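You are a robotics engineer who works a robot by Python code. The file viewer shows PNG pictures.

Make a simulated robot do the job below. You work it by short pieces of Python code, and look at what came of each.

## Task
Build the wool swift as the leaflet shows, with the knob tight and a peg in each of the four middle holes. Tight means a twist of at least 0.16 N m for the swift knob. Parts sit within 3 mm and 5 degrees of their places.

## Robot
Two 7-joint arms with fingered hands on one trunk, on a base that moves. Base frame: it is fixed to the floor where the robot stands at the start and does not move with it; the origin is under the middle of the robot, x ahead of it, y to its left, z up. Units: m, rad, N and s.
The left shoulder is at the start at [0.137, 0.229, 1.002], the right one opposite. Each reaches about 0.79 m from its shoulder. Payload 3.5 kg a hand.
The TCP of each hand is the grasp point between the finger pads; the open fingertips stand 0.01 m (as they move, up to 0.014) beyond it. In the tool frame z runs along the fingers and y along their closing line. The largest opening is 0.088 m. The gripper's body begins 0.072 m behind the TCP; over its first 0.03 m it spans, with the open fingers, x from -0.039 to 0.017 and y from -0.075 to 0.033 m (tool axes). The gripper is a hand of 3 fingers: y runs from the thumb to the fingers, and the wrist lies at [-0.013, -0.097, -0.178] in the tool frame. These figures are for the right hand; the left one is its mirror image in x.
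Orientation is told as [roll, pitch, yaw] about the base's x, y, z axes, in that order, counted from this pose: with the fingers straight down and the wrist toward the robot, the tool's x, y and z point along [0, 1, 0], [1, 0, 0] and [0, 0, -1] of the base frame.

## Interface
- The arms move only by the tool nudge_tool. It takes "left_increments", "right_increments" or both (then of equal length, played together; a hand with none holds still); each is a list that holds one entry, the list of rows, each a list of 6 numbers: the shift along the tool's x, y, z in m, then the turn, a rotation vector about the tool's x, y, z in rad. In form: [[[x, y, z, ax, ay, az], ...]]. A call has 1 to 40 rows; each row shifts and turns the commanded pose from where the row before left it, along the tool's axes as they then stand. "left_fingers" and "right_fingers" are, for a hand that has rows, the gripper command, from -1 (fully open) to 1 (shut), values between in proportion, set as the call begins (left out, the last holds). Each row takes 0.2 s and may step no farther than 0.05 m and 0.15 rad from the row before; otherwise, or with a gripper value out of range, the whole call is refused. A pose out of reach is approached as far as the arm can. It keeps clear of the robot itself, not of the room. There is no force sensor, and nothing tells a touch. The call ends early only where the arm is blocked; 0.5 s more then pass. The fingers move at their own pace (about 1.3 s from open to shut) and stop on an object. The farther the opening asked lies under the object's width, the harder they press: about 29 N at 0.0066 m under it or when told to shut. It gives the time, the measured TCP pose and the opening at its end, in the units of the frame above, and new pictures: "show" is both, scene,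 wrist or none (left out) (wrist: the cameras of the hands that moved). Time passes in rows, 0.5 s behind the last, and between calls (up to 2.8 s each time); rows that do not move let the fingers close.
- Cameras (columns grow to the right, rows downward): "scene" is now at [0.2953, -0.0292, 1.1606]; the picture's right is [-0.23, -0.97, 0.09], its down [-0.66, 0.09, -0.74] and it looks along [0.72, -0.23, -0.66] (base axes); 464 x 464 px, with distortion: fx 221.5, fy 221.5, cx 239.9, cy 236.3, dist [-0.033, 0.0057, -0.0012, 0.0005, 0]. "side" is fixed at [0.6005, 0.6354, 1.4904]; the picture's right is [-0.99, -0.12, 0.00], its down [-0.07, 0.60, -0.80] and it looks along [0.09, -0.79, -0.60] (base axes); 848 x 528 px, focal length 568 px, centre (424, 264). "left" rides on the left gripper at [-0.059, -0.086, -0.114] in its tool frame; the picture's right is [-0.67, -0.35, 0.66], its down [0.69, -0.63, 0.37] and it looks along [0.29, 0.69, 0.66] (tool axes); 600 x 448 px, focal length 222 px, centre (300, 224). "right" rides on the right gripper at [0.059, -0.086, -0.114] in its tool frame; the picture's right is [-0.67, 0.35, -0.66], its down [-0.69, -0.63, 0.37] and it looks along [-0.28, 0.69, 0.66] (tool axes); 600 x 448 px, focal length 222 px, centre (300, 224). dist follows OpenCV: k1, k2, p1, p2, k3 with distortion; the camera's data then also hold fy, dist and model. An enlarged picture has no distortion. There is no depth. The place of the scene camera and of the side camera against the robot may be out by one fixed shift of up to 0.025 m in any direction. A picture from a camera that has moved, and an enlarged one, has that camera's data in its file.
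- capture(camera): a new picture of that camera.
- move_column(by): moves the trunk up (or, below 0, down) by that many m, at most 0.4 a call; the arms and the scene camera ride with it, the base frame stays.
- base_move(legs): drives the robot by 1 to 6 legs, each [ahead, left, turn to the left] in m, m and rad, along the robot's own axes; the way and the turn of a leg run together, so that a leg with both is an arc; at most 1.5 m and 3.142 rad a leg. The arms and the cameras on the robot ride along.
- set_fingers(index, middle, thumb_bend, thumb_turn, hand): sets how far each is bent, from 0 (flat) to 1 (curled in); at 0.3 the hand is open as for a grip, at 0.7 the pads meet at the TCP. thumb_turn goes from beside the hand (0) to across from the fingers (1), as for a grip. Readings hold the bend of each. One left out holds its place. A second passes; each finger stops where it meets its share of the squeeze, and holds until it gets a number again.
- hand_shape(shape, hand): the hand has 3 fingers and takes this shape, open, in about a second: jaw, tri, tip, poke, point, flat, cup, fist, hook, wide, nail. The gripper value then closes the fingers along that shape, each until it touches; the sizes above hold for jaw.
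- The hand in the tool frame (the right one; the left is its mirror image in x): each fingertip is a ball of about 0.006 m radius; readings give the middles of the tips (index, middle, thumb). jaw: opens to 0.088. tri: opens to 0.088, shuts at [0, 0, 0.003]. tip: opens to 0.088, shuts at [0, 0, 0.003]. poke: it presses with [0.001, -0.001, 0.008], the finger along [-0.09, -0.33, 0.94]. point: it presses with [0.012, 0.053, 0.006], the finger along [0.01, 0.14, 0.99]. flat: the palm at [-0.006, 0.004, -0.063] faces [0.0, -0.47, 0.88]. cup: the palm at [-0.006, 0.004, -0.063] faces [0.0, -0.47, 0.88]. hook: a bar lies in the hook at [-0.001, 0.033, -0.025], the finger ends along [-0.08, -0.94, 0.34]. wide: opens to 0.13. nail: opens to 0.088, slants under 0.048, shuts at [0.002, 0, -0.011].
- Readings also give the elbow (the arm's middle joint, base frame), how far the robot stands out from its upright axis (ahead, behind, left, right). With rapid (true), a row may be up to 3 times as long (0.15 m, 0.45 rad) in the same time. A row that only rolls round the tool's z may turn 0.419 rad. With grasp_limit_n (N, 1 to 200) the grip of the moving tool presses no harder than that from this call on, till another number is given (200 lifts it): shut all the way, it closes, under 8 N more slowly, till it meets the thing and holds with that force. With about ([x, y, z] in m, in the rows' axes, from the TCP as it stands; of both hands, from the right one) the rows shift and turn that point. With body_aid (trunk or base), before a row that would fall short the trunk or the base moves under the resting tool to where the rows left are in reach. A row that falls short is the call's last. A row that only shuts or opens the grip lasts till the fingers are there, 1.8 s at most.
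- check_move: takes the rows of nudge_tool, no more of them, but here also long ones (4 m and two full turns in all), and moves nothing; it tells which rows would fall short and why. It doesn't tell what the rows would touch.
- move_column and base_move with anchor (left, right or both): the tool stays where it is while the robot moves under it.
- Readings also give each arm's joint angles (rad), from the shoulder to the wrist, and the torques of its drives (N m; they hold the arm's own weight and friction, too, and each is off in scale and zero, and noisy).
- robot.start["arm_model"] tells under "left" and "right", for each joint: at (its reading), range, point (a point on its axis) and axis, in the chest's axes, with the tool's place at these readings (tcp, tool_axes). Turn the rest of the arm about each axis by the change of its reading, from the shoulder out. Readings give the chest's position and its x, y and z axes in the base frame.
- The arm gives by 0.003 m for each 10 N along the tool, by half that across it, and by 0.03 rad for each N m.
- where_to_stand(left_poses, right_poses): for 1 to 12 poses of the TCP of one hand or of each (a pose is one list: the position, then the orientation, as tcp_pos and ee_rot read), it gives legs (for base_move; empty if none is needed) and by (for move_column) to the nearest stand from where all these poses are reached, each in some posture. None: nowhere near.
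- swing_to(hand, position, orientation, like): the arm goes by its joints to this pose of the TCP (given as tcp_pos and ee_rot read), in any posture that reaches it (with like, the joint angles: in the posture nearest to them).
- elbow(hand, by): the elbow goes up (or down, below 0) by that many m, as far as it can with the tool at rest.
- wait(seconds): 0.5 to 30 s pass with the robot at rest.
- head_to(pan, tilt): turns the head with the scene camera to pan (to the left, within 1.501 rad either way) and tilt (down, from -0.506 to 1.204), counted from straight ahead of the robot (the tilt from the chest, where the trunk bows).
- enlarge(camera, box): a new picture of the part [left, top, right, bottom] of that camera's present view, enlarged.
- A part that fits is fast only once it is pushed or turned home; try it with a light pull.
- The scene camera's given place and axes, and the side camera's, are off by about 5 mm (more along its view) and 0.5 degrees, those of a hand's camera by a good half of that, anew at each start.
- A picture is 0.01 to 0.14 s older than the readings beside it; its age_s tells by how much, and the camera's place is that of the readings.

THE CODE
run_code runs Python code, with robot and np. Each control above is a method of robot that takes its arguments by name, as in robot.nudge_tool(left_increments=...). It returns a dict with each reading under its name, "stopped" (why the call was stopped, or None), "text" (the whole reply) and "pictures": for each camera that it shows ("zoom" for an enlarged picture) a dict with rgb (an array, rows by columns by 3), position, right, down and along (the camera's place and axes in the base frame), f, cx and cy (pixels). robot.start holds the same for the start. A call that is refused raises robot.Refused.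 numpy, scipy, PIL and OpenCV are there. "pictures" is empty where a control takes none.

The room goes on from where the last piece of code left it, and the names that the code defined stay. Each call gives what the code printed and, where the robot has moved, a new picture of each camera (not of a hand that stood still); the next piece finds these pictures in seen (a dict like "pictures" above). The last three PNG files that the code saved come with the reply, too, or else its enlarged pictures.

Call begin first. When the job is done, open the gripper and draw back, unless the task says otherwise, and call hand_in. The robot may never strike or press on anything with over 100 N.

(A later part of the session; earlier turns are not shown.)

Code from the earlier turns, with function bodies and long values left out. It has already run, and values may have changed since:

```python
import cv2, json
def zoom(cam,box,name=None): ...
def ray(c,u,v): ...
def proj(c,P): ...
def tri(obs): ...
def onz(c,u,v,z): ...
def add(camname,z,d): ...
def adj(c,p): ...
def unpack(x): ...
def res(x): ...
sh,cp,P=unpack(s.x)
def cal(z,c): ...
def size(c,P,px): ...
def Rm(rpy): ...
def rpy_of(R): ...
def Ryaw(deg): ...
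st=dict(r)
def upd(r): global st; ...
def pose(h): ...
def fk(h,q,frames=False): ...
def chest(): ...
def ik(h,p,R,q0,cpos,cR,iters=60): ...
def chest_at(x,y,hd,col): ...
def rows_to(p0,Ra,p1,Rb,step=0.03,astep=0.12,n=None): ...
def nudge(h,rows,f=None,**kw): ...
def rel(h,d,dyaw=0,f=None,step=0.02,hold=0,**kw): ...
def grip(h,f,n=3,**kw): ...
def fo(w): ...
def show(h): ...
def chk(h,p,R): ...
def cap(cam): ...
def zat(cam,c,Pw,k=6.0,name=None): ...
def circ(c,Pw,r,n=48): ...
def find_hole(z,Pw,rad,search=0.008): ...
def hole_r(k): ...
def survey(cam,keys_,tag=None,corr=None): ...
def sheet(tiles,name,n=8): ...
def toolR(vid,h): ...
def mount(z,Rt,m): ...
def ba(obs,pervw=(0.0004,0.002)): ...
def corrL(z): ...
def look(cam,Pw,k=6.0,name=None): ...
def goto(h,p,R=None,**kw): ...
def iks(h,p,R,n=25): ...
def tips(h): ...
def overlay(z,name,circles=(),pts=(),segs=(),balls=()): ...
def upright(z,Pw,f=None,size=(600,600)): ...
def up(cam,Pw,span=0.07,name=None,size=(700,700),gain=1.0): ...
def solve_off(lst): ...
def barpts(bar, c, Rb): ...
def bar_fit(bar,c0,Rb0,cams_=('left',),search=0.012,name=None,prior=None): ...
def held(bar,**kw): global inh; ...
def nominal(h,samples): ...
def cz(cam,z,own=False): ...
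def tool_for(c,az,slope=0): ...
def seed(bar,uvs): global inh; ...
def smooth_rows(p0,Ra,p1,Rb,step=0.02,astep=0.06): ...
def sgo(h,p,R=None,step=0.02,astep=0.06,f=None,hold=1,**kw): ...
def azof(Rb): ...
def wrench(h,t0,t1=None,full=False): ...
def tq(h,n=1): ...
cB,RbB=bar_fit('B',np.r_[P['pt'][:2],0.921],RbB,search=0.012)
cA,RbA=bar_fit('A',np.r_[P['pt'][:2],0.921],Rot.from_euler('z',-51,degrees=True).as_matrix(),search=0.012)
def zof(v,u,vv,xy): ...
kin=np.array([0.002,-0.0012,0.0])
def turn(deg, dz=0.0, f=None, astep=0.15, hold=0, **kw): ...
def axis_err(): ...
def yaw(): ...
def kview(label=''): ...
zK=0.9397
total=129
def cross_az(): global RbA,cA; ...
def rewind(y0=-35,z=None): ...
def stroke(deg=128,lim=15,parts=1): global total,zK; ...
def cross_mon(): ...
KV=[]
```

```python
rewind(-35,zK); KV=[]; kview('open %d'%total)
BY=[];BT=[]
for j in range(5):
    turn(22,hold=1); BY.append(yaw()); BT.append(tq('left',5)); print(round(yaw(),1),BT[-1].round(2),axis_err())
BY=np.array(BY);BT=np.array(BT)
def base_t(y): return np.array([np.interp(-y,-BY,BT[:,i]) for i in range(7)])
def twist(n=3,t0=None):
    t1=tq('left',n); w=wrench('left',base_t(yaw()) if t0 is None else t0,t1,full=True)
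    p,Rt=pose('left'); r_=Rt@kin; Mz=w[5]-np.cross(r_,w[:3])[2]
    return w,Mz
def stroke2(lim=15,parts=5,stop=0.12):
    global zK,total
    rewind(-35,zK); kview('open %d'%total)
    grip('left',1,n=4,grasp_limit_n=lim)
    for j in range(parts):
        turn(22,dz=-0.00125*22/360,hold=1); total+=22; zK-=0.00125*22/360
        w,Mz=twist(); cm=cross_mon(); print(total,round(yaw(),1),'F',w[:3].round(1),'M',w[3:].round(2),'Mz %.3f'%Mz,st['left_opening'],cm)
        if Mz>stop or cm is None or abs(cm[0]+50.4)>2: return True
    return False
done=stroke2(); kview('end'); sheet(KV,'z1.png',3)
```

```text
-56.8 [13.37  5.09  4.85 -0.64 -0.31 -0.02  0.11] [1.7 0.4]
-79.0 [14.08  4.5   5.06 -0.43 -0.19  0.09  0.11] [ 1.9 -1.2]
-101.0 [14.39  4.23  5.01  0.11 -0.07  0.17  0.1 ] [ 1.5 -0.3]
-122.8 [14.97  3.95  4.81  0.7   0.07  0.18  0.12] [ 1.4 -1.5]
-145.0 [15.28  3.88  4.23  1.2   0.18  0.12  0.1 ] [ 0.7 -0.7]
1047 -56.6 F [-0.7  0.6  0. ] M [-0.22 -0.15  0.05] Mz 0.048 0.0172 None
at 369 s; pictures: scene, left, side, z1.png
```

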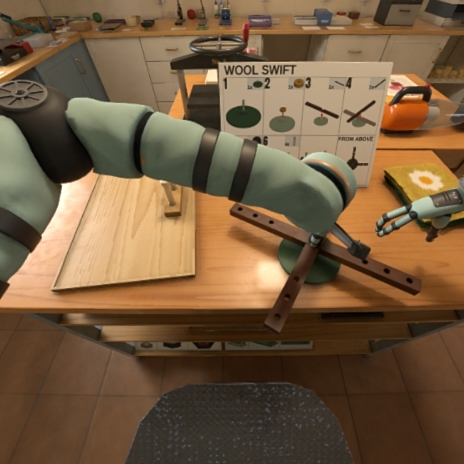

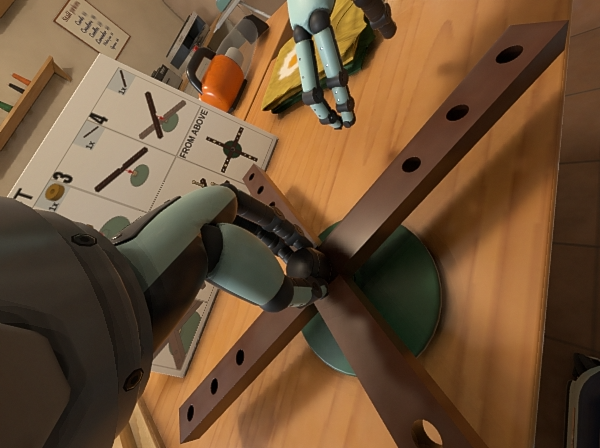

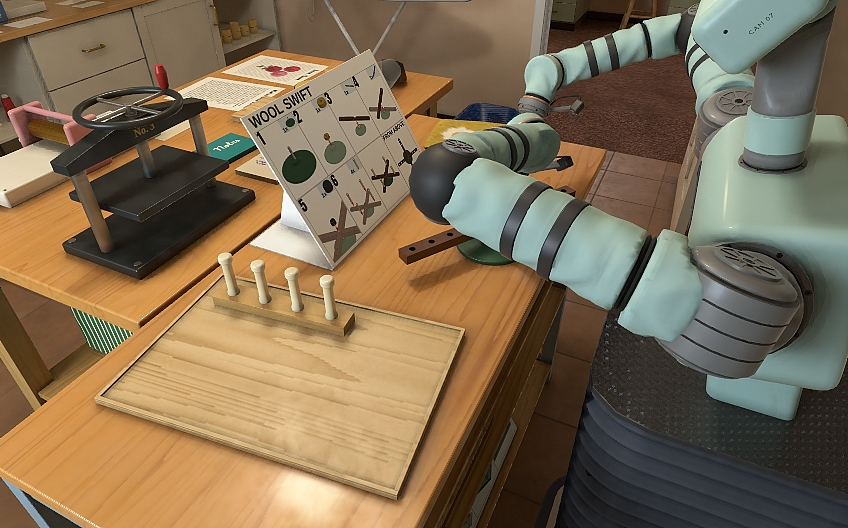

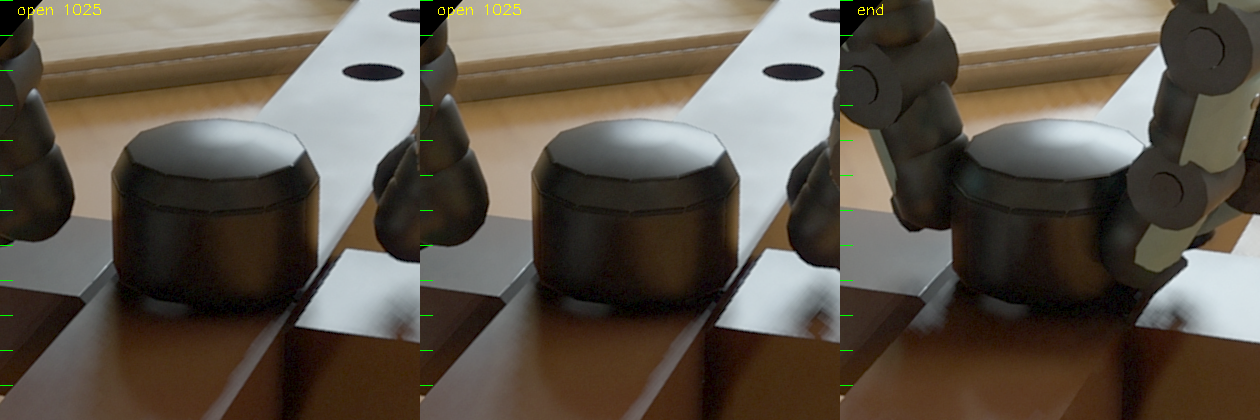

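```python
def cross_mon():
    out=[]
    for cam,bar,c_,R_,ks in(('scene','A',cA,RbA,'12'),('scene','B',cB,RbB,'12')):
        cc=cz(cam,cap(cam))
        for k in ks:
            Pk=barpts(bar,c_,R_)[k]; z=cz(cam,zat(cam,cc,Pk)); z['rgb']=(255*(z['rgb']/255.)**0.7).astype(np.uint8); b=find_hole(z,Pk,0.0058,0.015)
            if b is not None: out.append((bar+k,(onz(z,*b[1],0.921)[:2]*1000).round(0).tolist()))
    return out
def steps(parts,deg=22,stop=0.12):
    global zK,total
    for j in range(parts):
        turn(deg,dz=-0.00125*deg/360,hold=1); total+=deg; zK-=0.00125*deg/360
        w,Mz=twist(); cm=cross_mon(); print(total,round(yaw(),1),'F',w[:3].round(1),'M',w[3:].round(2),'Mz %.3f'%Mz,st['left_opening'],cm)
        if Mz>stop: return True
    return False
def stroke2(lim=15,parts=5,stop=0.12):
    rewind(-35,zK); kview('open %d'%total); grip('left',1,n=4,grasp_limit_n=lim)
    return steps(parts,stop=stop)
KV=[]
done=steps(4)
if not done: done=stroke2()
kview('end'); sheet(KV,'z1.png',3)
```

```text
1069 -78.5 F [ 1.3 -0.9 -1.8] M [0.08 0.06 0.01] Mz 0.017 0.0173 [('B1', [432.0, -388.0]), ('B2', [463.0, -362.0])]
1091 -100.9 F [-3.  -0.3 -0.5] M [-0.09 -0.31  0.34] Mz 0.336 0.0173 [('A1', [455.0, -133.0]), ('A2', [480.0, -164.0]), ('B1', [432.0, -388.0]), ('B2', [463.0, -362.0])]
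at 373 s; pictures: scene, left, side, z1.png
```

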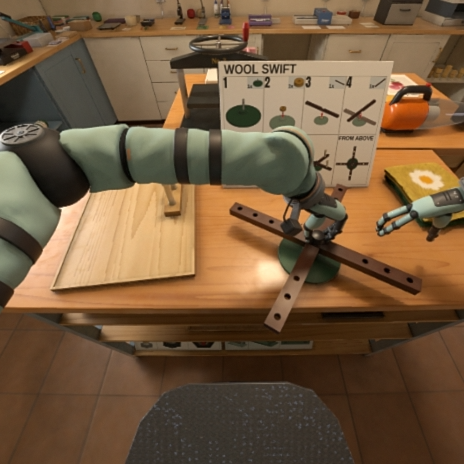

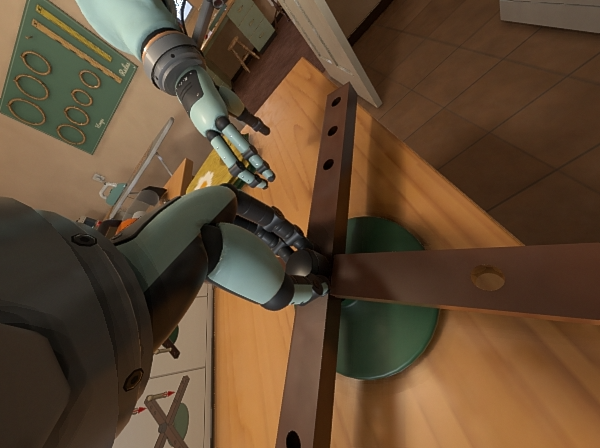

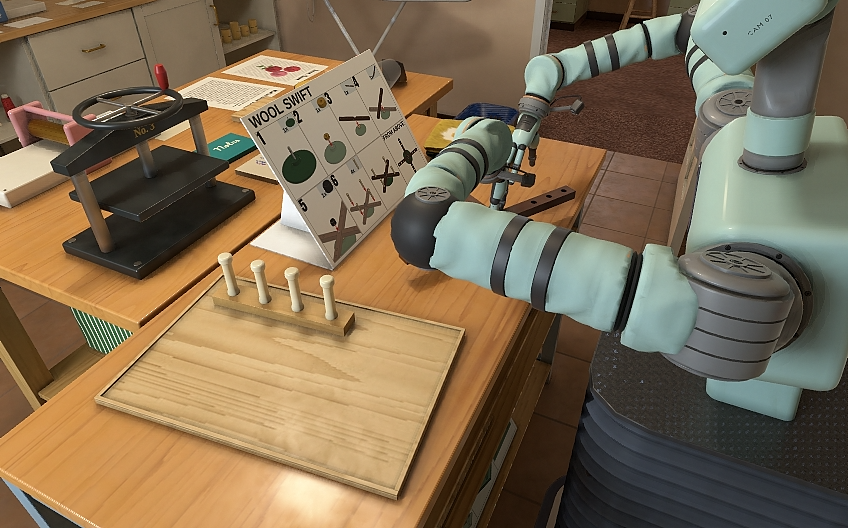

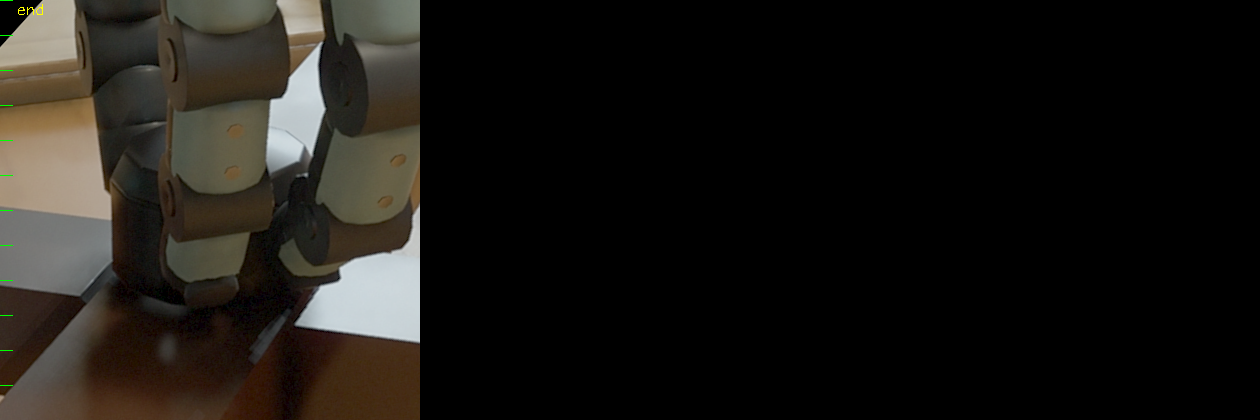

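```python
tl=tq('left',12); print('loaded',tl.round(3),st['left_ee_rot'],st['left_fingertips'])
w=wrench('left',base_t(yaw()),tl,full=True); print(w.round(3))
v1=up('left',P['pt']+[0,0,-0.004],0.06,'z1.png',gain=1.7)
grip('left',fo(0.042),n=3); tu=tq('left',12); print('free',tu.round(3),st['left_ee_rot'])
print(wrench('left',tu,tl,full=True).round(3))
v2=up('left',P['pt']+[0,0,-0.004],0.06,'z2.png',gain=1.7)
```

```text
loaded [14.745  6.648  5.008 -1.57  -0.603 -0.109 -0.188] [-0.006, -0.01, -1.759] [[-0.0055, 0.0136, 0.0038], [0.0094, 0.016, 0.003], [-0.0001, -0.0177, 0.0033]]
[-5.56   0.042 -0.607  0.054 -0.43   0.47 ]
free [14.439  4.392  5.044 -0.106 -0.065  0.172  0.103] [-0.004, -0.011, -1.762]
[-4.898 -0.469 -0.479  0.15  -0.314  0.393]
at 386 s; pictures: scene, left, side, z1.png, z2.png
```

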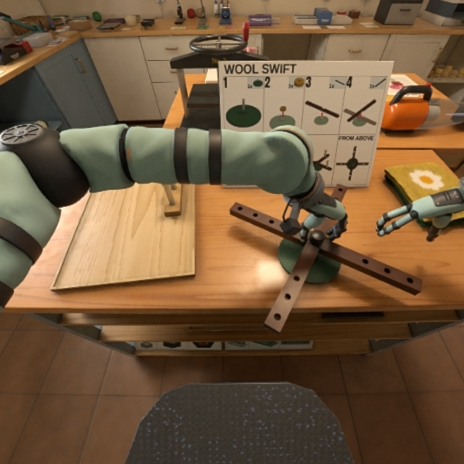

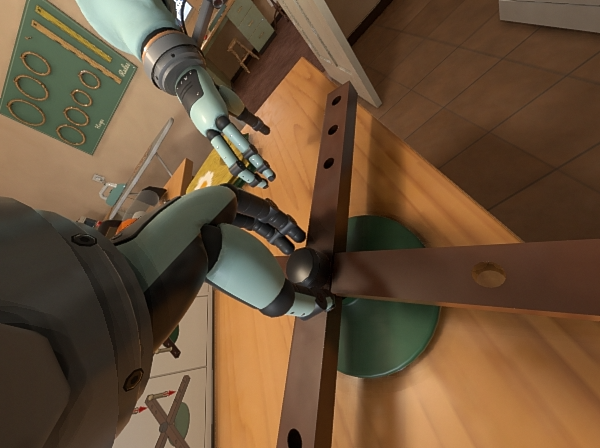

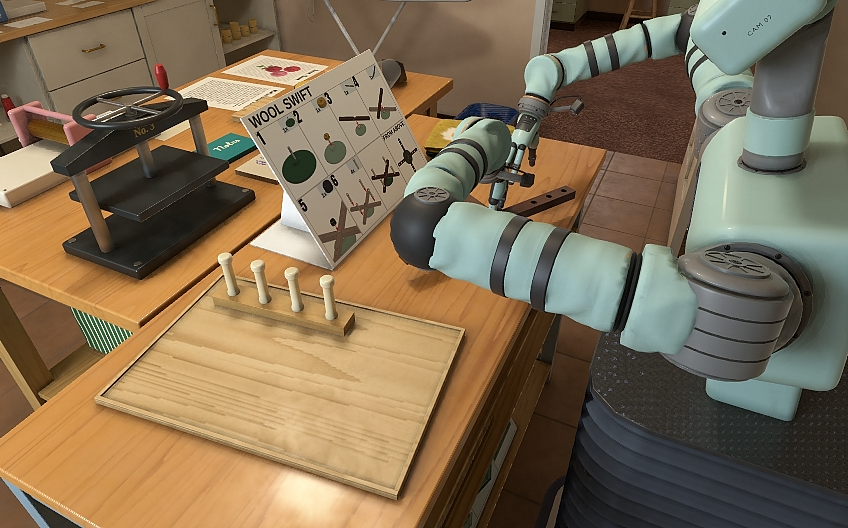

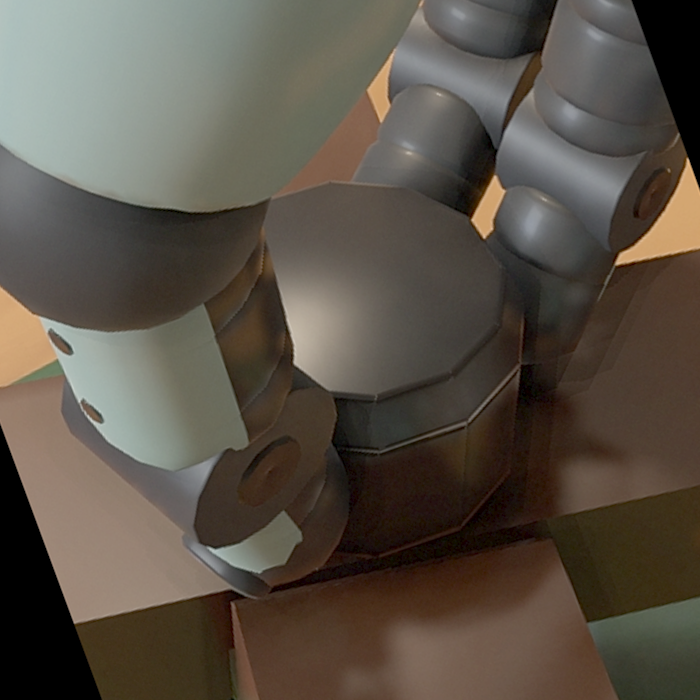

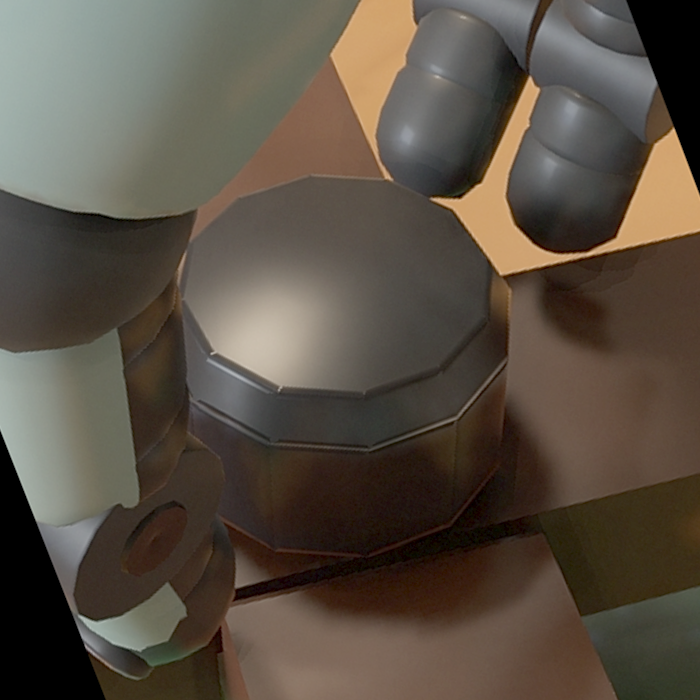

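```python
pp,RR,pts,axs=fk('left',st['left_joint angles'],True); cpos,cR=chest()
J=np.vstack([cR@np.cross(axs,pp-pts).T,cR@axs.T]); print(J.round(3))
rel('left',[-0.001,0,0],hold=1); tu=tq('left',10)
grip('left',1,n=5,grasp_limit_n=18); print(st['left_opening'],st['left_fingertips'])
for i in range(3):
    tg_=tq('left',6); f_=wrench('left',tu,tg_); print('F',f_.round(1),(tg_-tu).round(2),wrench('left',tu,tg_,full=True).round(2))
    if np.linalg.norm(f_)<1.0: break
    rel('left',f_*[0.00018,0.00018,0.0003],hold=1)
v0=up('left',P['pt']+[0,0,-0.004],0.06,'z1.png',gain=1.7)
```

```text
[[ 0.03   0.518 -0.062 -0.39  -0.162 -0.104 -0.031]
 [-0.133  0.174 -0.192  0.089  0.045 -0.128 -0.004]
 [ 0.369  0.103  0.413 -0.01   0.004  0.087  0.008]
 [-0.352 -0.097 -0.963  0.041  0.271 -0.687  0.115]
 [-0.889 -0.275  0.268  0.072  0.959  0.698  0.6  ]
 [-0.292  0.956 -0.02  -0.997  0.081  0.203  0.792]]
0.0192 [[-0.0054, 0.0139, 0.0041], [0.0098, 0.0156, 0.0027], [0.0003, -0.0179, 0.0032]]
F [-1.7  1.3 -1.2] [ 0.89  0.8   0.56 -0.84 -0.32  0.1  -0.02] [-1.71  1.61 -1.25 -0.06 -0.   -0.02]
F [-0.   0.5  0.3] [-0.07 -0.06 -0.04 -0.13 -0.02  0.03  0.02] [-0.18  0.67  0.32 -0.04 -0.03 -0.  ]
at 399 s; pictures: scene, left, side, z1.png
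```

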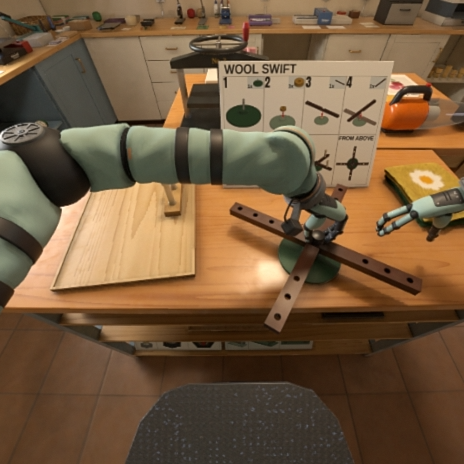

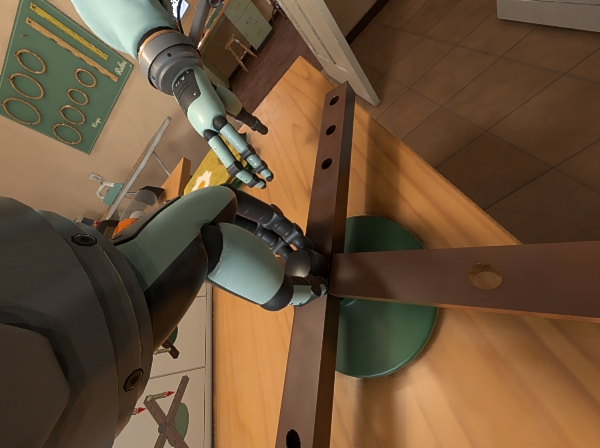

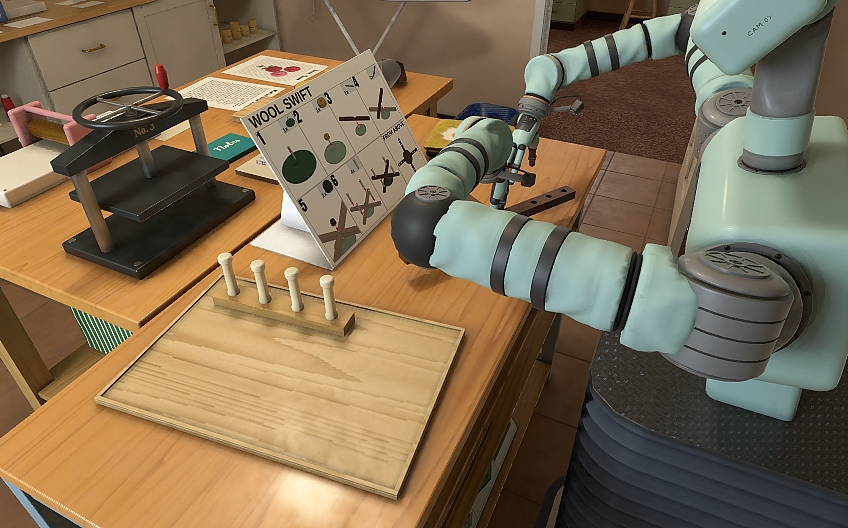

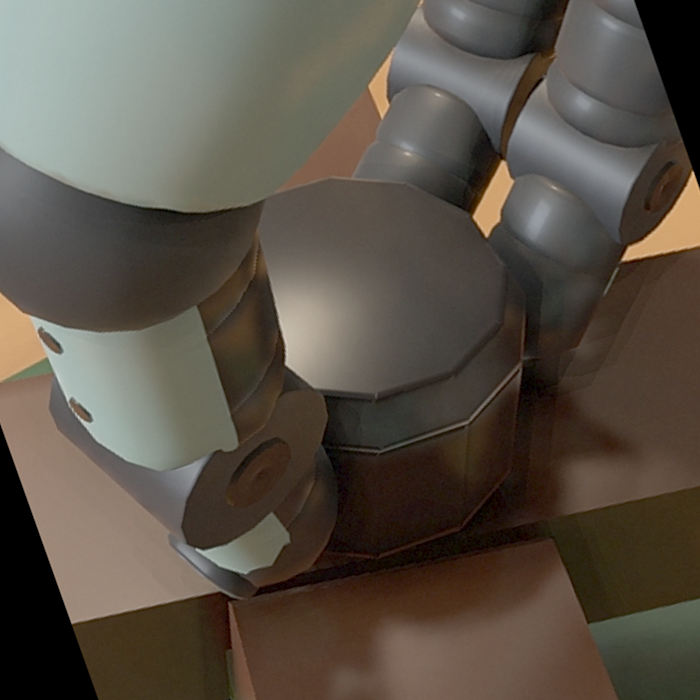

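```python
def topdown(z,c,span=0.05,n=420):
    s=span/n; K=np.array([[z['f'],0,z['cx']-0.5],[0,z['f'],z['cy']-0.5],[0,0,1]]); Rc=np.array([z['right'],z['down'],z['along']])
    o=np.array(c)+[-span/2,span/2,0]-z['position']
    H=K@Rc@np.array([[s,0,0],[0,-s,0],o]).T
    return cv2.warpPerspective(z['rgb'],H,(n,n),flags=cv2.INTER_CUBIC|cv2.WARP_INVERSE_MAP)
def ktop(label):
    z=look('left',P['pt']+[0,0,0.002],4.5); im=topdown(z,[P['pt'][0],P['pt'][1],0.9405]); im=(255*(im/255.)**0.6).astype(np.uint8); cv2.putText(im,label,(4,14),0,0.5,(255,255,0),1); return im
TT=[ktop('0')]; acc=0
for i in range(5):
    turn(3,hold=1); acc+=3; t1=tq('left',8); w=wrench('left',tu,t1,full=True); print(acc,round(yaw(),1),w.round(2),(t1-tu).round(2),st['left_fingertips']); TT.append(ktop('%d Mz %.2f'%(acc,w[5])))
    if w[5]>0.3: break
print(cross_mon()); sheet(TT,'z1.png',3)
```

```text
3 -103.8 [ 0.56  1.46 -0.65  0.04  0.13 -0.07] [ 0.6  -0.36  0.55  0.01 -0.09  0.26 -0.  ] [[-0.0054, 0.0142, 0.0024], [0.0102, 0.0164, 0.0026], [0.0003, -0.0182, 0.0035]]
6 -106.6 [ 0.53  1.28 -0.49 -0.01  0.11  0.06] [ 0.63 -0.43  0.33  0.15 -0.06  0.16 -0.09] [[-0.0054, 0.0142, 0.0024], [0.0102, 0.0164, 0.0026], [-0.0004, -0.0181, 0.0017]]
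9 -109.5 [-0.1   1.56 -2.29 -0.02  0.09  0.2 ] [ 1.45 -0.11  1.04  0.05 -0.11  0.28 -0.2 ] [[-0.0054, 0.0142, 0.0024], [0.0076, 0.0162, 0.0029], [-0.0002, -0.0184, 0.0015]]
12 -112.8 [ 1.31  2.37 -2.44 -0.05  0.2   0.2 ] [ 1.58 -0.98  1.25  0.54  0.03  0.41 -0.2 ] [[-0.0059, 0.0136, 0.0029], [0.0086, 0.0151, 0.0031], [-0.0006, -0.0172, 0.0027]]
15 -115.5 [ 1.53  3.58 -0.55 -0.18  0.2   0.26] [ 1.09 -1.51  0.51  0.58  0.    0.32 -0.24] [[-0.0059, 0.0136, 0.0029], [0.0098, 0.015, 0.0025], [-0.0006, -0.0172, 0.0027]]
[('A1', [455.0, -133.0]), ('A2', [480.0, -164.0]), ('B1', [432.0, -388.0]), ('B2', [463.0, -362.0])]
at 420 s; pictures: scene, left, side, z1.png
```

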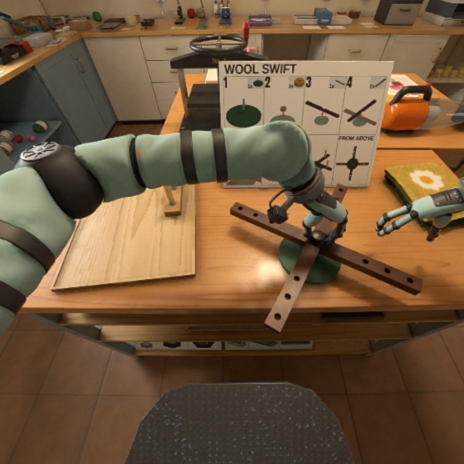

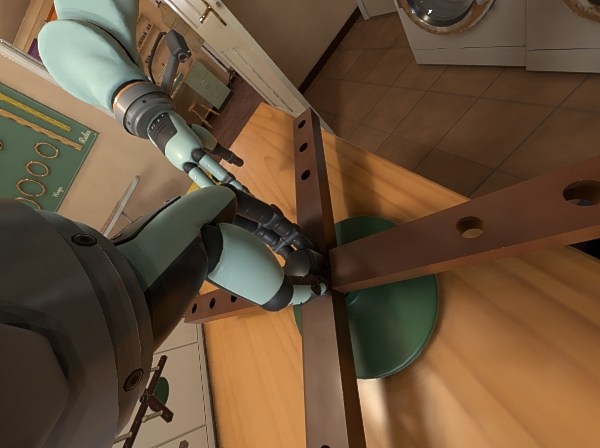

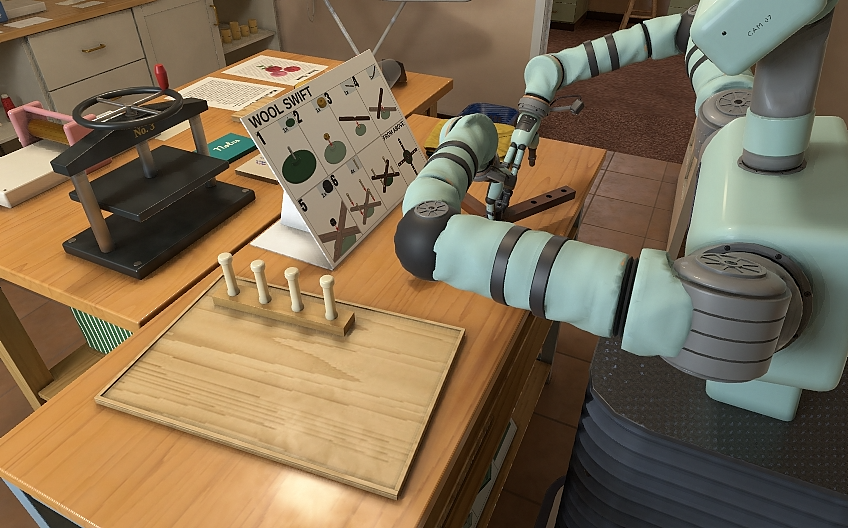

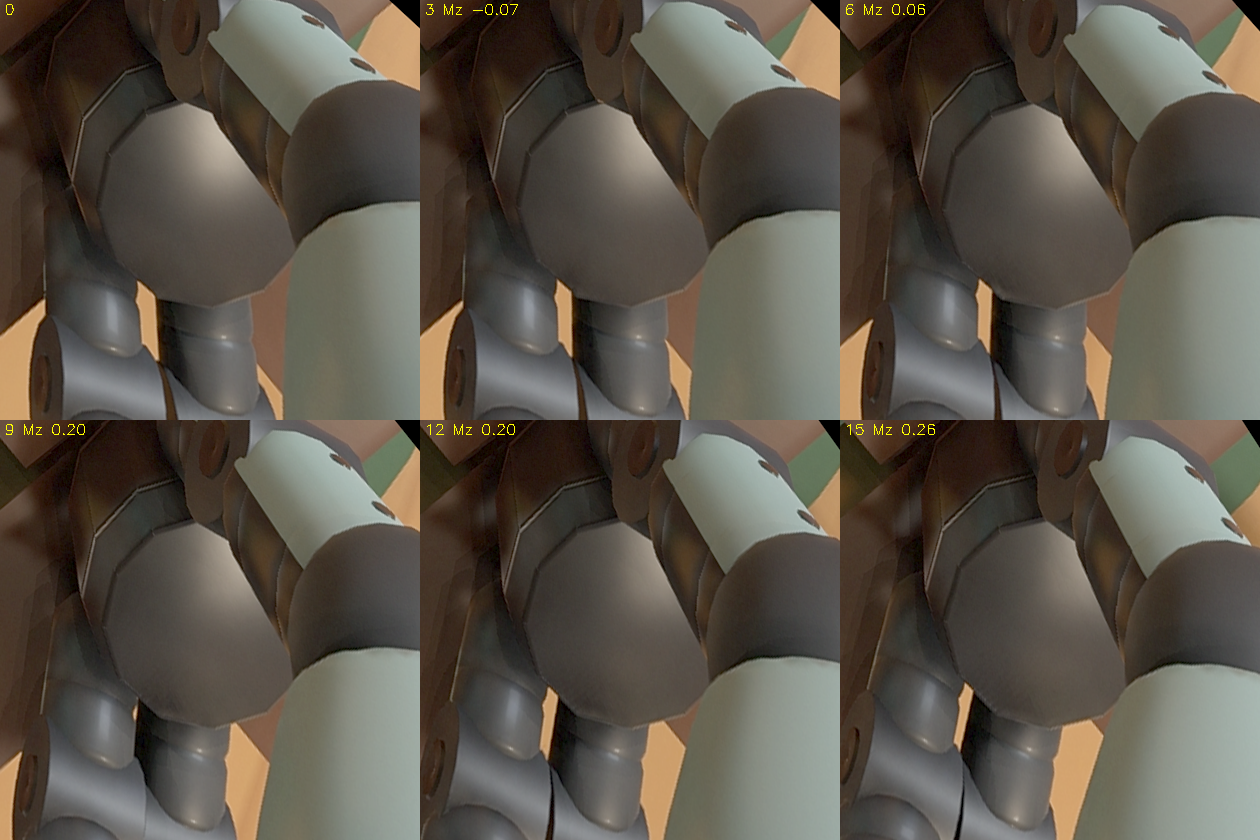

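```python
off=tu-base_t(-100.9); print(off.round(2))
TT=[]
for i in range(4):
    turn(4,hold=1); acc+=4; t1=tq('left',8); t0_=base_t(yaw())+off; w=wrench('left',t0_,t1,full=True); print(acc,round(yaw(),1),w.round(2),(t1-t0_).round(2),st['left_opening']); TT.append(ktop('%d Mz %.2f'%(acc,w[5])))
    if w[5]>0.36: break
print(cross_mon())
tl=tq('left',12); grip('left',fo(0.042),n=3); tu2=tq('left',12); print('load minus free',wrench('left',tu2,tl,full=True).round(2),(tl-tu2).round(2)); TT.append(ktop('open'))
sheet(TT,'z1.png',3)
```

```text
[ 0.    0.18  0.1  -0.28  0.02  0.   -0.  ]
19 -119.4 [ 0.58  2.64 -0.37 -0.06  0.08  0.32] [ 0.59 -1.06  0.53  0.37 -0.02  0.21 -0.28] 0.0193
23 -123.5 [ 0.34  2.59 -2.05 -0.06  0.07  0.33] [ 1.15 -0.84  1.18  0.36  0.05  0.32 -0.27] 0.0187
27 -127.7 [ 0.12  4.   -2.06 -0.2   0.1   0.37] [ 1.38 -1.01  1.22  0.25 -0.01  0.37 -0.29] 0.0185
[('A1', [455.0, -133.0]), ('A2', [481.0, -164.0]), ('B1', [432.0, -388.0]), ('B2', [463.0, -362.0])]
load minus free [-0.61  4.62 -2.39 -0.34 -0.01  0.46] [ 1.56 -0.81  1.28  0.05  0.01  0.38 -0.28]
at 446 s; pictures: scene, left, side, z1.png
```

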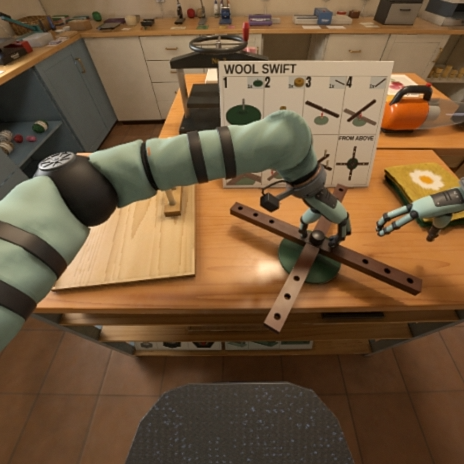

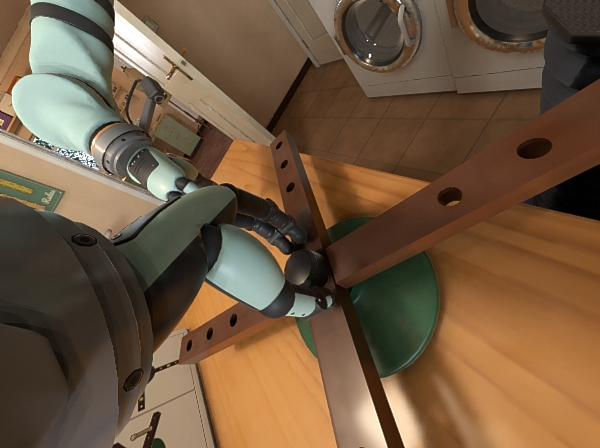

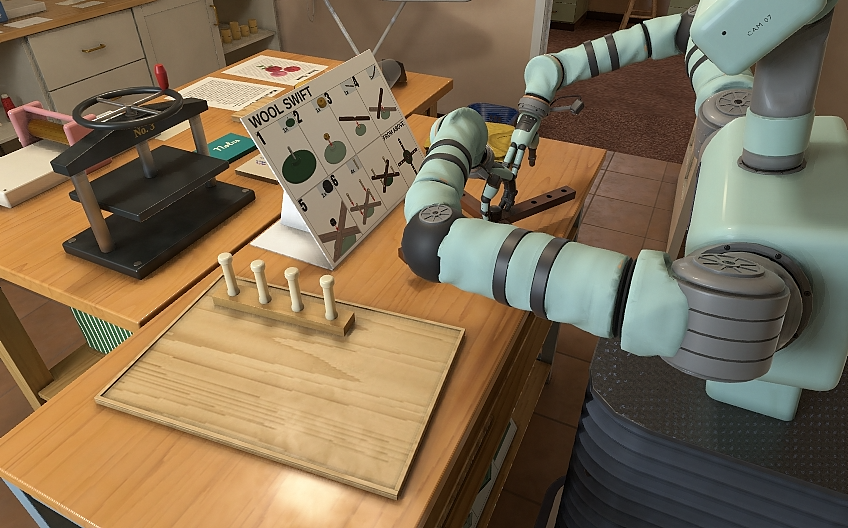

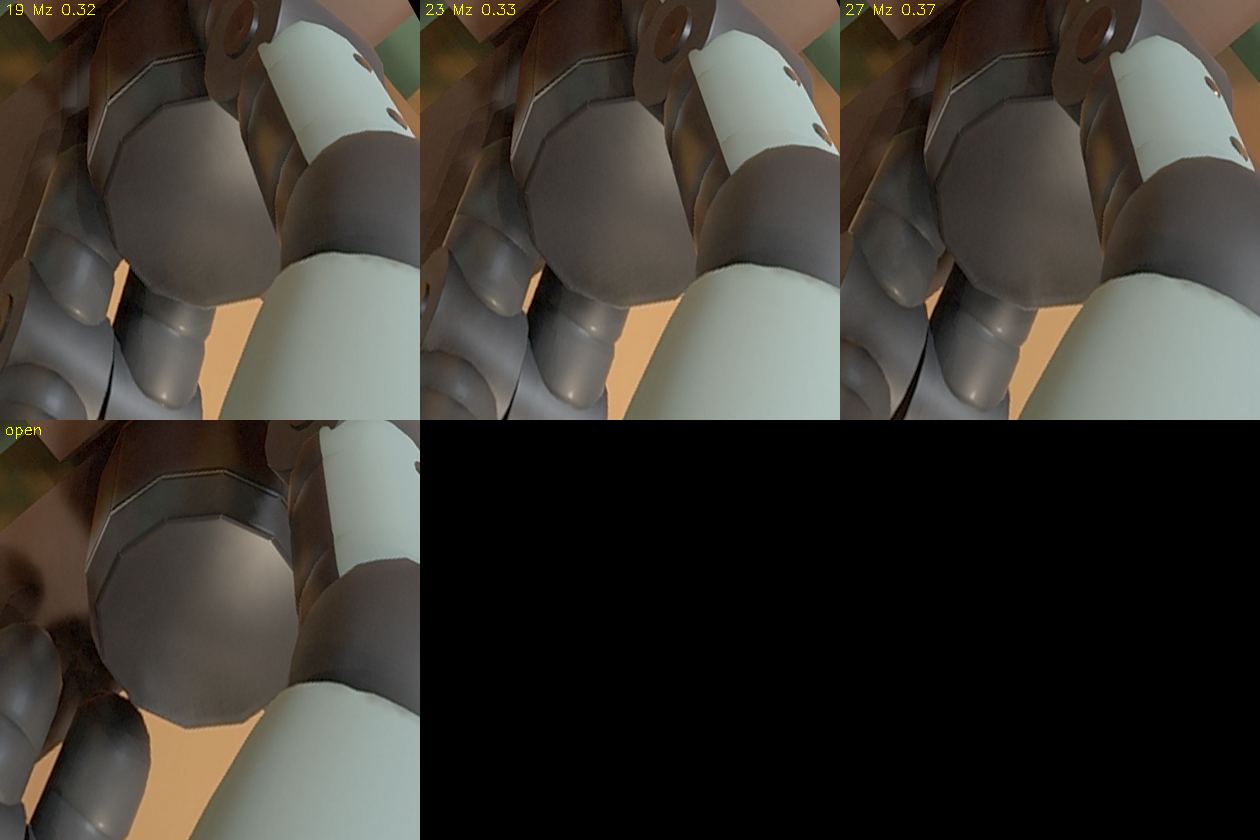

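```python
rel('left',[0,0,0.015],step=0.005); rel('left',[0,0,0.085],step=0.02,hold=2); show('left')
cB,RbB=bar_fit('B',cB,RbB,search=0.008,prior=0.001); cA,RbA=bar_fit('A',cA,RbA,search=0.008,prior=0.001)
vr=up('right',P['pt']+[0,0,-0.012],0.07,'z1.png',gain=1.8)
HOLE={'B5':barpts('B',cB,RbB)['5'],'A5':barpts('A',cA,RbA)['5'],'B2':barpts('B',cB,RbB)['2'],'A2':barpts('A',cA,RbA)['2']}
cpos,cR=chest()
PG=[np.array([0.8133,-0.011,0.9596]),np.array([0.872,-0.0235,0.9596]),np.array([0.9302,-0.0359,0.9596]),np.array([0.9887,-0.0483,0.9596])]
def reach(p,ys,zs,cpos,cR):
    out=[]
    for y in ys:
        rs=[ik('left',np.array([p[0],p[1],z]),Ryaw(y),st['left_joint angles'],cpos,cR,40) for z in zs]
        out.append('%d: e%.3f m%.2f q4 %.2f'%(y,max(r_[1] for r_ in rs),min(r_[2] for r_ in rs),min(r_[0][3] for r_ in rs)))
    return out
for k,p in HOLE.items(): print(k,p,reach(p,(-40,-70,-100,-130),(0.99,1.05),cpos,cR))
for p in PG: print(p,reach(p,(-12,-40,-60,-100),(0.95,1.0),cpos,cR))
```

```text
left t 448.1 p [0.5624, -0.2741, 1.0361] rpy [  -0.52    0.   -127.94] open 0.0412 q [1.836, 0.342, -1.129, 1.304, 2.377, -1.414, -0.192] tq [14.28, 4.57, 4.72, 0.01, 0.09, 0.21, 0.08]
bar B c [ 0.566  -0.2752  0.9211] az 40.01 slope -0.42 res [('l1', [-0.1, -0.1]), ('l2', [0.1, 0.1]), ('l3', [-0.1, -0.1])]
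bar A c [ 0.5658 -0.2747  0.9222] az -50.67 slope -0.08 res [('l4', [0.0, 0.0]), ('l5', [-0.1, -0.1]), ('l6', [0.1, 0.1])]
B5 [ 0.6729 -0.1854  0.9201] ['-40: e0.000 m0.70 q4 1.77', '-70: e0.000 m0.76 q4 1.71', '-100: e0.000 m0.76 q4 1.51', '-130: e0.000 m0.46 q4 1.21']
A5 [ 0.6543 -0.3827  0.922 ] ['-40: e0.000 m0.33 q4 0.66', '-70: e0.000 m0.38 q4 0.67', '-100: e0.014 m0.06 q4 0.10', '-130: e0.061 m0.07 q4 0.10']
B2 [ 0.4591 -0.3649  0.9221] ['-40: e0.000 m0.31 q4 1.25', '-70: e0.000 m0.42 q4 1.36', '-100: e0.000 m0.44 q4 1.28', '-130: e0.000 m0.29 q4 0.99']
A2 [ 0.4773 -0.1668  0.9223] ['-40: e0.000 m0.28 q4 2.20', '-70: e0.000 m0.23 q4 2.24', '-100: e0.000 m0.32 q4 2.15', '-130: e0.000 m0.51 q4 1.96']
[ 0.8133 -0.011   0.9596] ['-12: e0.000 m0.70 q4 1.81', '-40: e0.000 m0.73 q4 1.77', '-60: e0.000 m0.84 q4 1.66', '-100: e0.000 m0.58 q4 1.30']
[ 0.872  -0.0235  0.9596] ['-12: e0.000 m0.99 q4 1.51', '-40: e0.000 m1.04 q4 1.46', '-60: e0.000 m0.96 q4 1.33', '-100: e0.000 m0.71 q4 0.82']
[ 0.9302 -0.0359  0.9596] ['-12: e0.000 m1.11 q4 1.14', '-40: e0.000 m1.03 q4 1.07', '-60: e0.000 m0.83 q4 0.87', '-100: e0.030 m0.00 q4 0.03']
[ 0.9887 -0.0483  0.9596] ['-12: e0.000 m0.46 q4 0.50', '-40: e0.003 m0.16 q4 0.19', '-60: e0.029 m0.00 q4 0.03', '-100: e0.092 m0.39 q4 0.42']
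at 448 s; pictures: scene, left, side, z1.png
```

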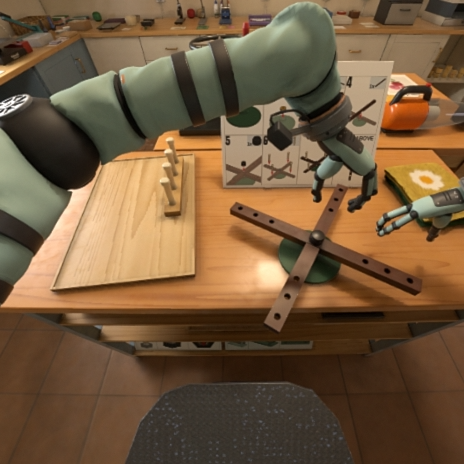

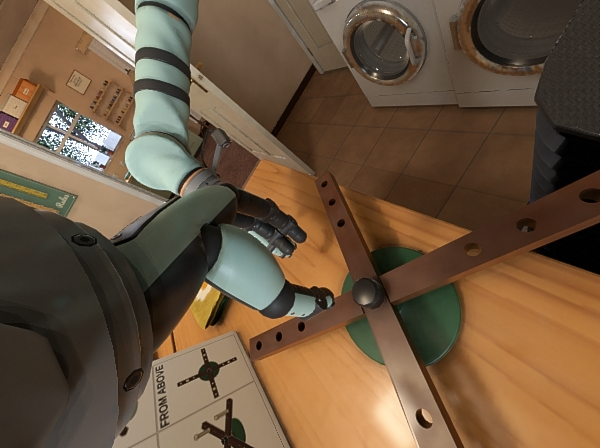

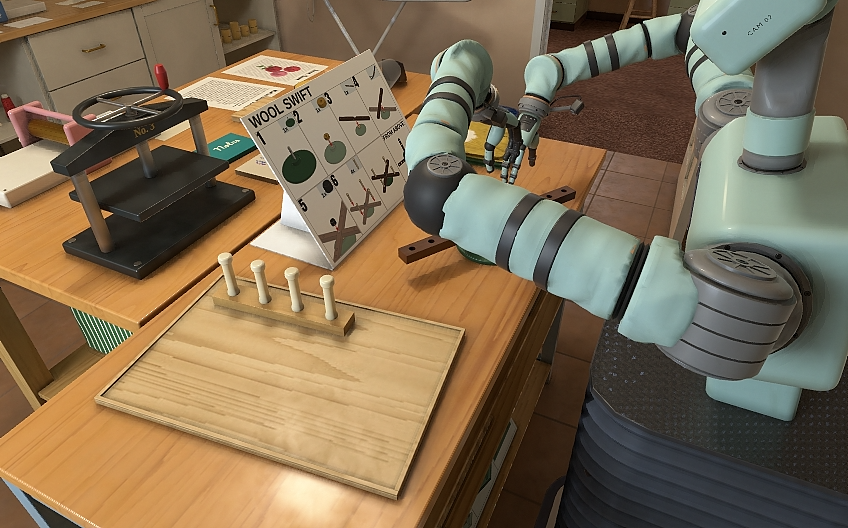

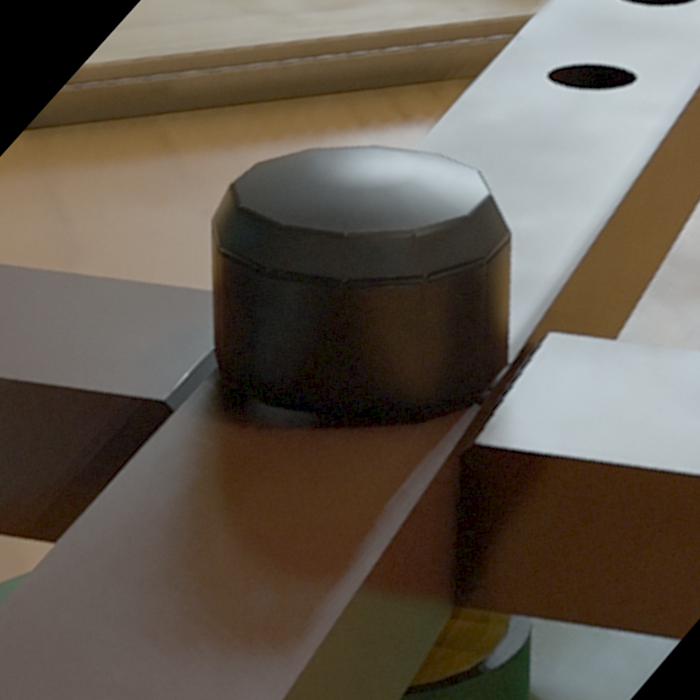

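```python
pin_=np.array([0.002,-0.0008,0.0])
def hover_peg(i,y):
    Rt=Ryaw(y); g=PG[i]-Rt@pin_
    p,_=pose('left')
    sgo('left',[g[0],g[1],1.04],Rt,step=0.04,astep=0.13,f=fo(0.036))
    sgo('left',[g[0],g[1],0.982],Rt,step=0.015,hold=2); show('left')
    v=up('left',PG[i]-[0,0,0.01],0.07,gain=1.2); overlay(v,'z1.png',circles=[(PG[i],0.008),(PG[i]-[0,0,0.008],0.0105)],balls=tips('left'))
    vs=up('scene',PG[i]-[0,0,0.01],0.1,'z2.png')
    return v
v=hover_peg(0,-50)
```

```text
left t 454.4 p [0.8114, -0.0115, 0.9847] rpy [  0.06   0.11 -50.31] open 0.0362 q [1.67, 1.192, -1.377, 1.742, 1.745, -1.037, 0.73] tq [13.77, 4.87, 5.37, -1.0, -0.14, 0.1, 0.11]
at 454 s; pictures: scene, left, side, z1.png, z2.png
```

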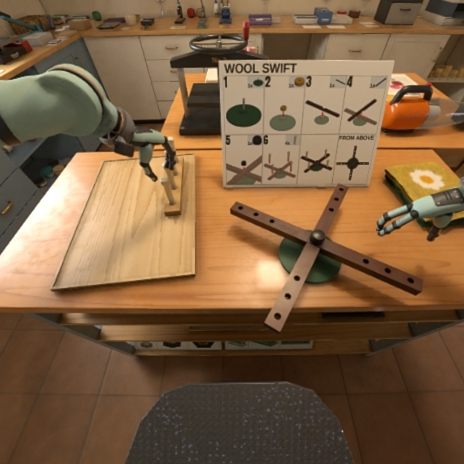

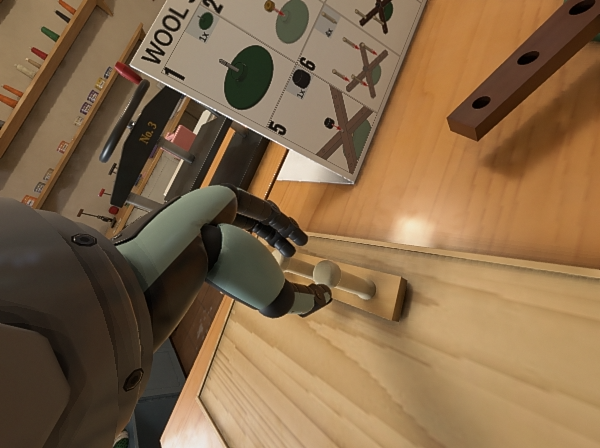

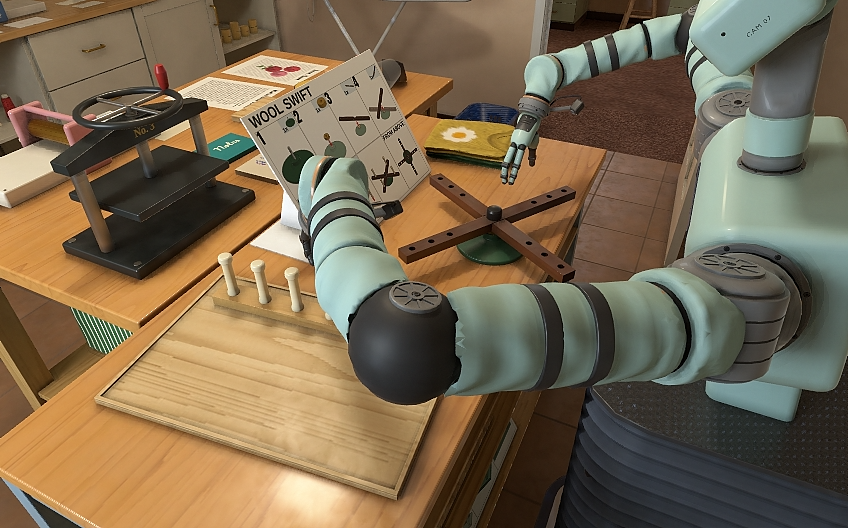

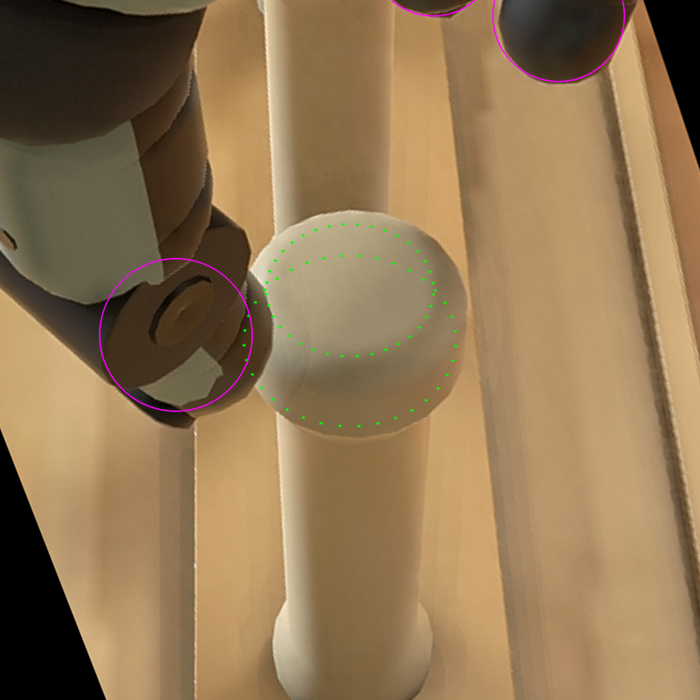

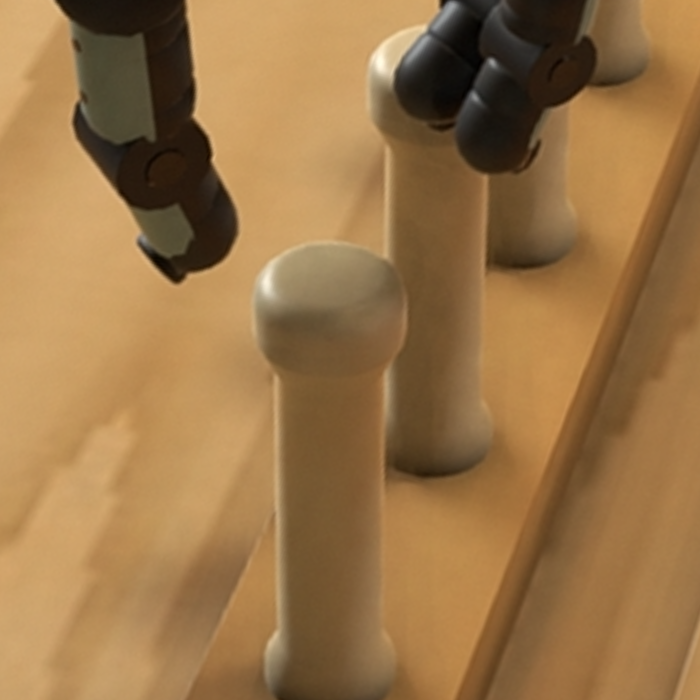

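```python
def take_peg(i,dxy=(0,0),lim=15):
    p,Rt=pose('left'); g=PG[i]+[dxy[0],dxy[1],0]-Rt@pin_
    rel('left',[g[0]-p[0],g[1]-p[1],PG[i][2]-0.0035-p[2]],step=0.005,hold=1); t0=tq('left',4); show('left')
    grip('left',1,n=6,grasp_limit_n=lim); print(st['left_opening'],st['left_fingertips'])
    for j in range(2):
        f_=wrench('left',t0,tq('left',3)); print('F',f_.round(1))
        if np.linalg.norm(f_[:2])<1.0: break
        rel('left',f_*[0.0002,0.0002,0],hold=1)
    for j in range(3):
        rel('left',[0,0,0.005],step=0.002); f_=wrench('left',t0); print('lift',pose('left')[0],f_.round(1))
        if f_[2]<-8: return
    rel('left',[0,0,0.025],step=0.005,hold=2); show('left')
take_peg(0,dxy=(v['right'][:2]*0.0005))
p,_=pose('left')
vl=up('left',p-[0,0,0.055],0.12,'z1.png'); vs=up('scene',p-[0,0,0.045],0.14,'z2.png')
```

```text
left t 457.6 p [0.8125, -0.0139, 0.9539] rpy [  0.     0.   -50.31] open 0.0362 q [1.642, 1.178, -1.419, 1.749, 1.67, -0.967, 0.742] tq [13.81, 4.76, 5.24, -0.45, -0.15, 0.13, 0.1]
0.0132 [[-0.0064, 0.0107, 0.0034], [0.0084, 0.0134, 0.0028], [0.0005, -0.014, 0.0034]]
F [-0.5  0.4  0.7]
lift [ 0.8123 -0.0134  0.9583] [-0.4  0.2 -0.2]
lift [ 0.8119 -0.0135  0.9654] [-0.3  0.   0.3]
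lift [ 0.8127 -0.0147  0.97  ] [0.1 0.1 0. ]
left t 465.7 p [0.8135, -0.0146, 0.9953] rpy [  0.     0.   -50.31] open 0.0114 q [1.709, 1.196, -1.389, 1.735, 1.78, -1.049, 0.724] tq [13.48, 4.16, 5.16, -1.18, -0.16, 0.13, 0.13]
at 466 s; pictures: scene, left, side, z1.png, z2.png
```

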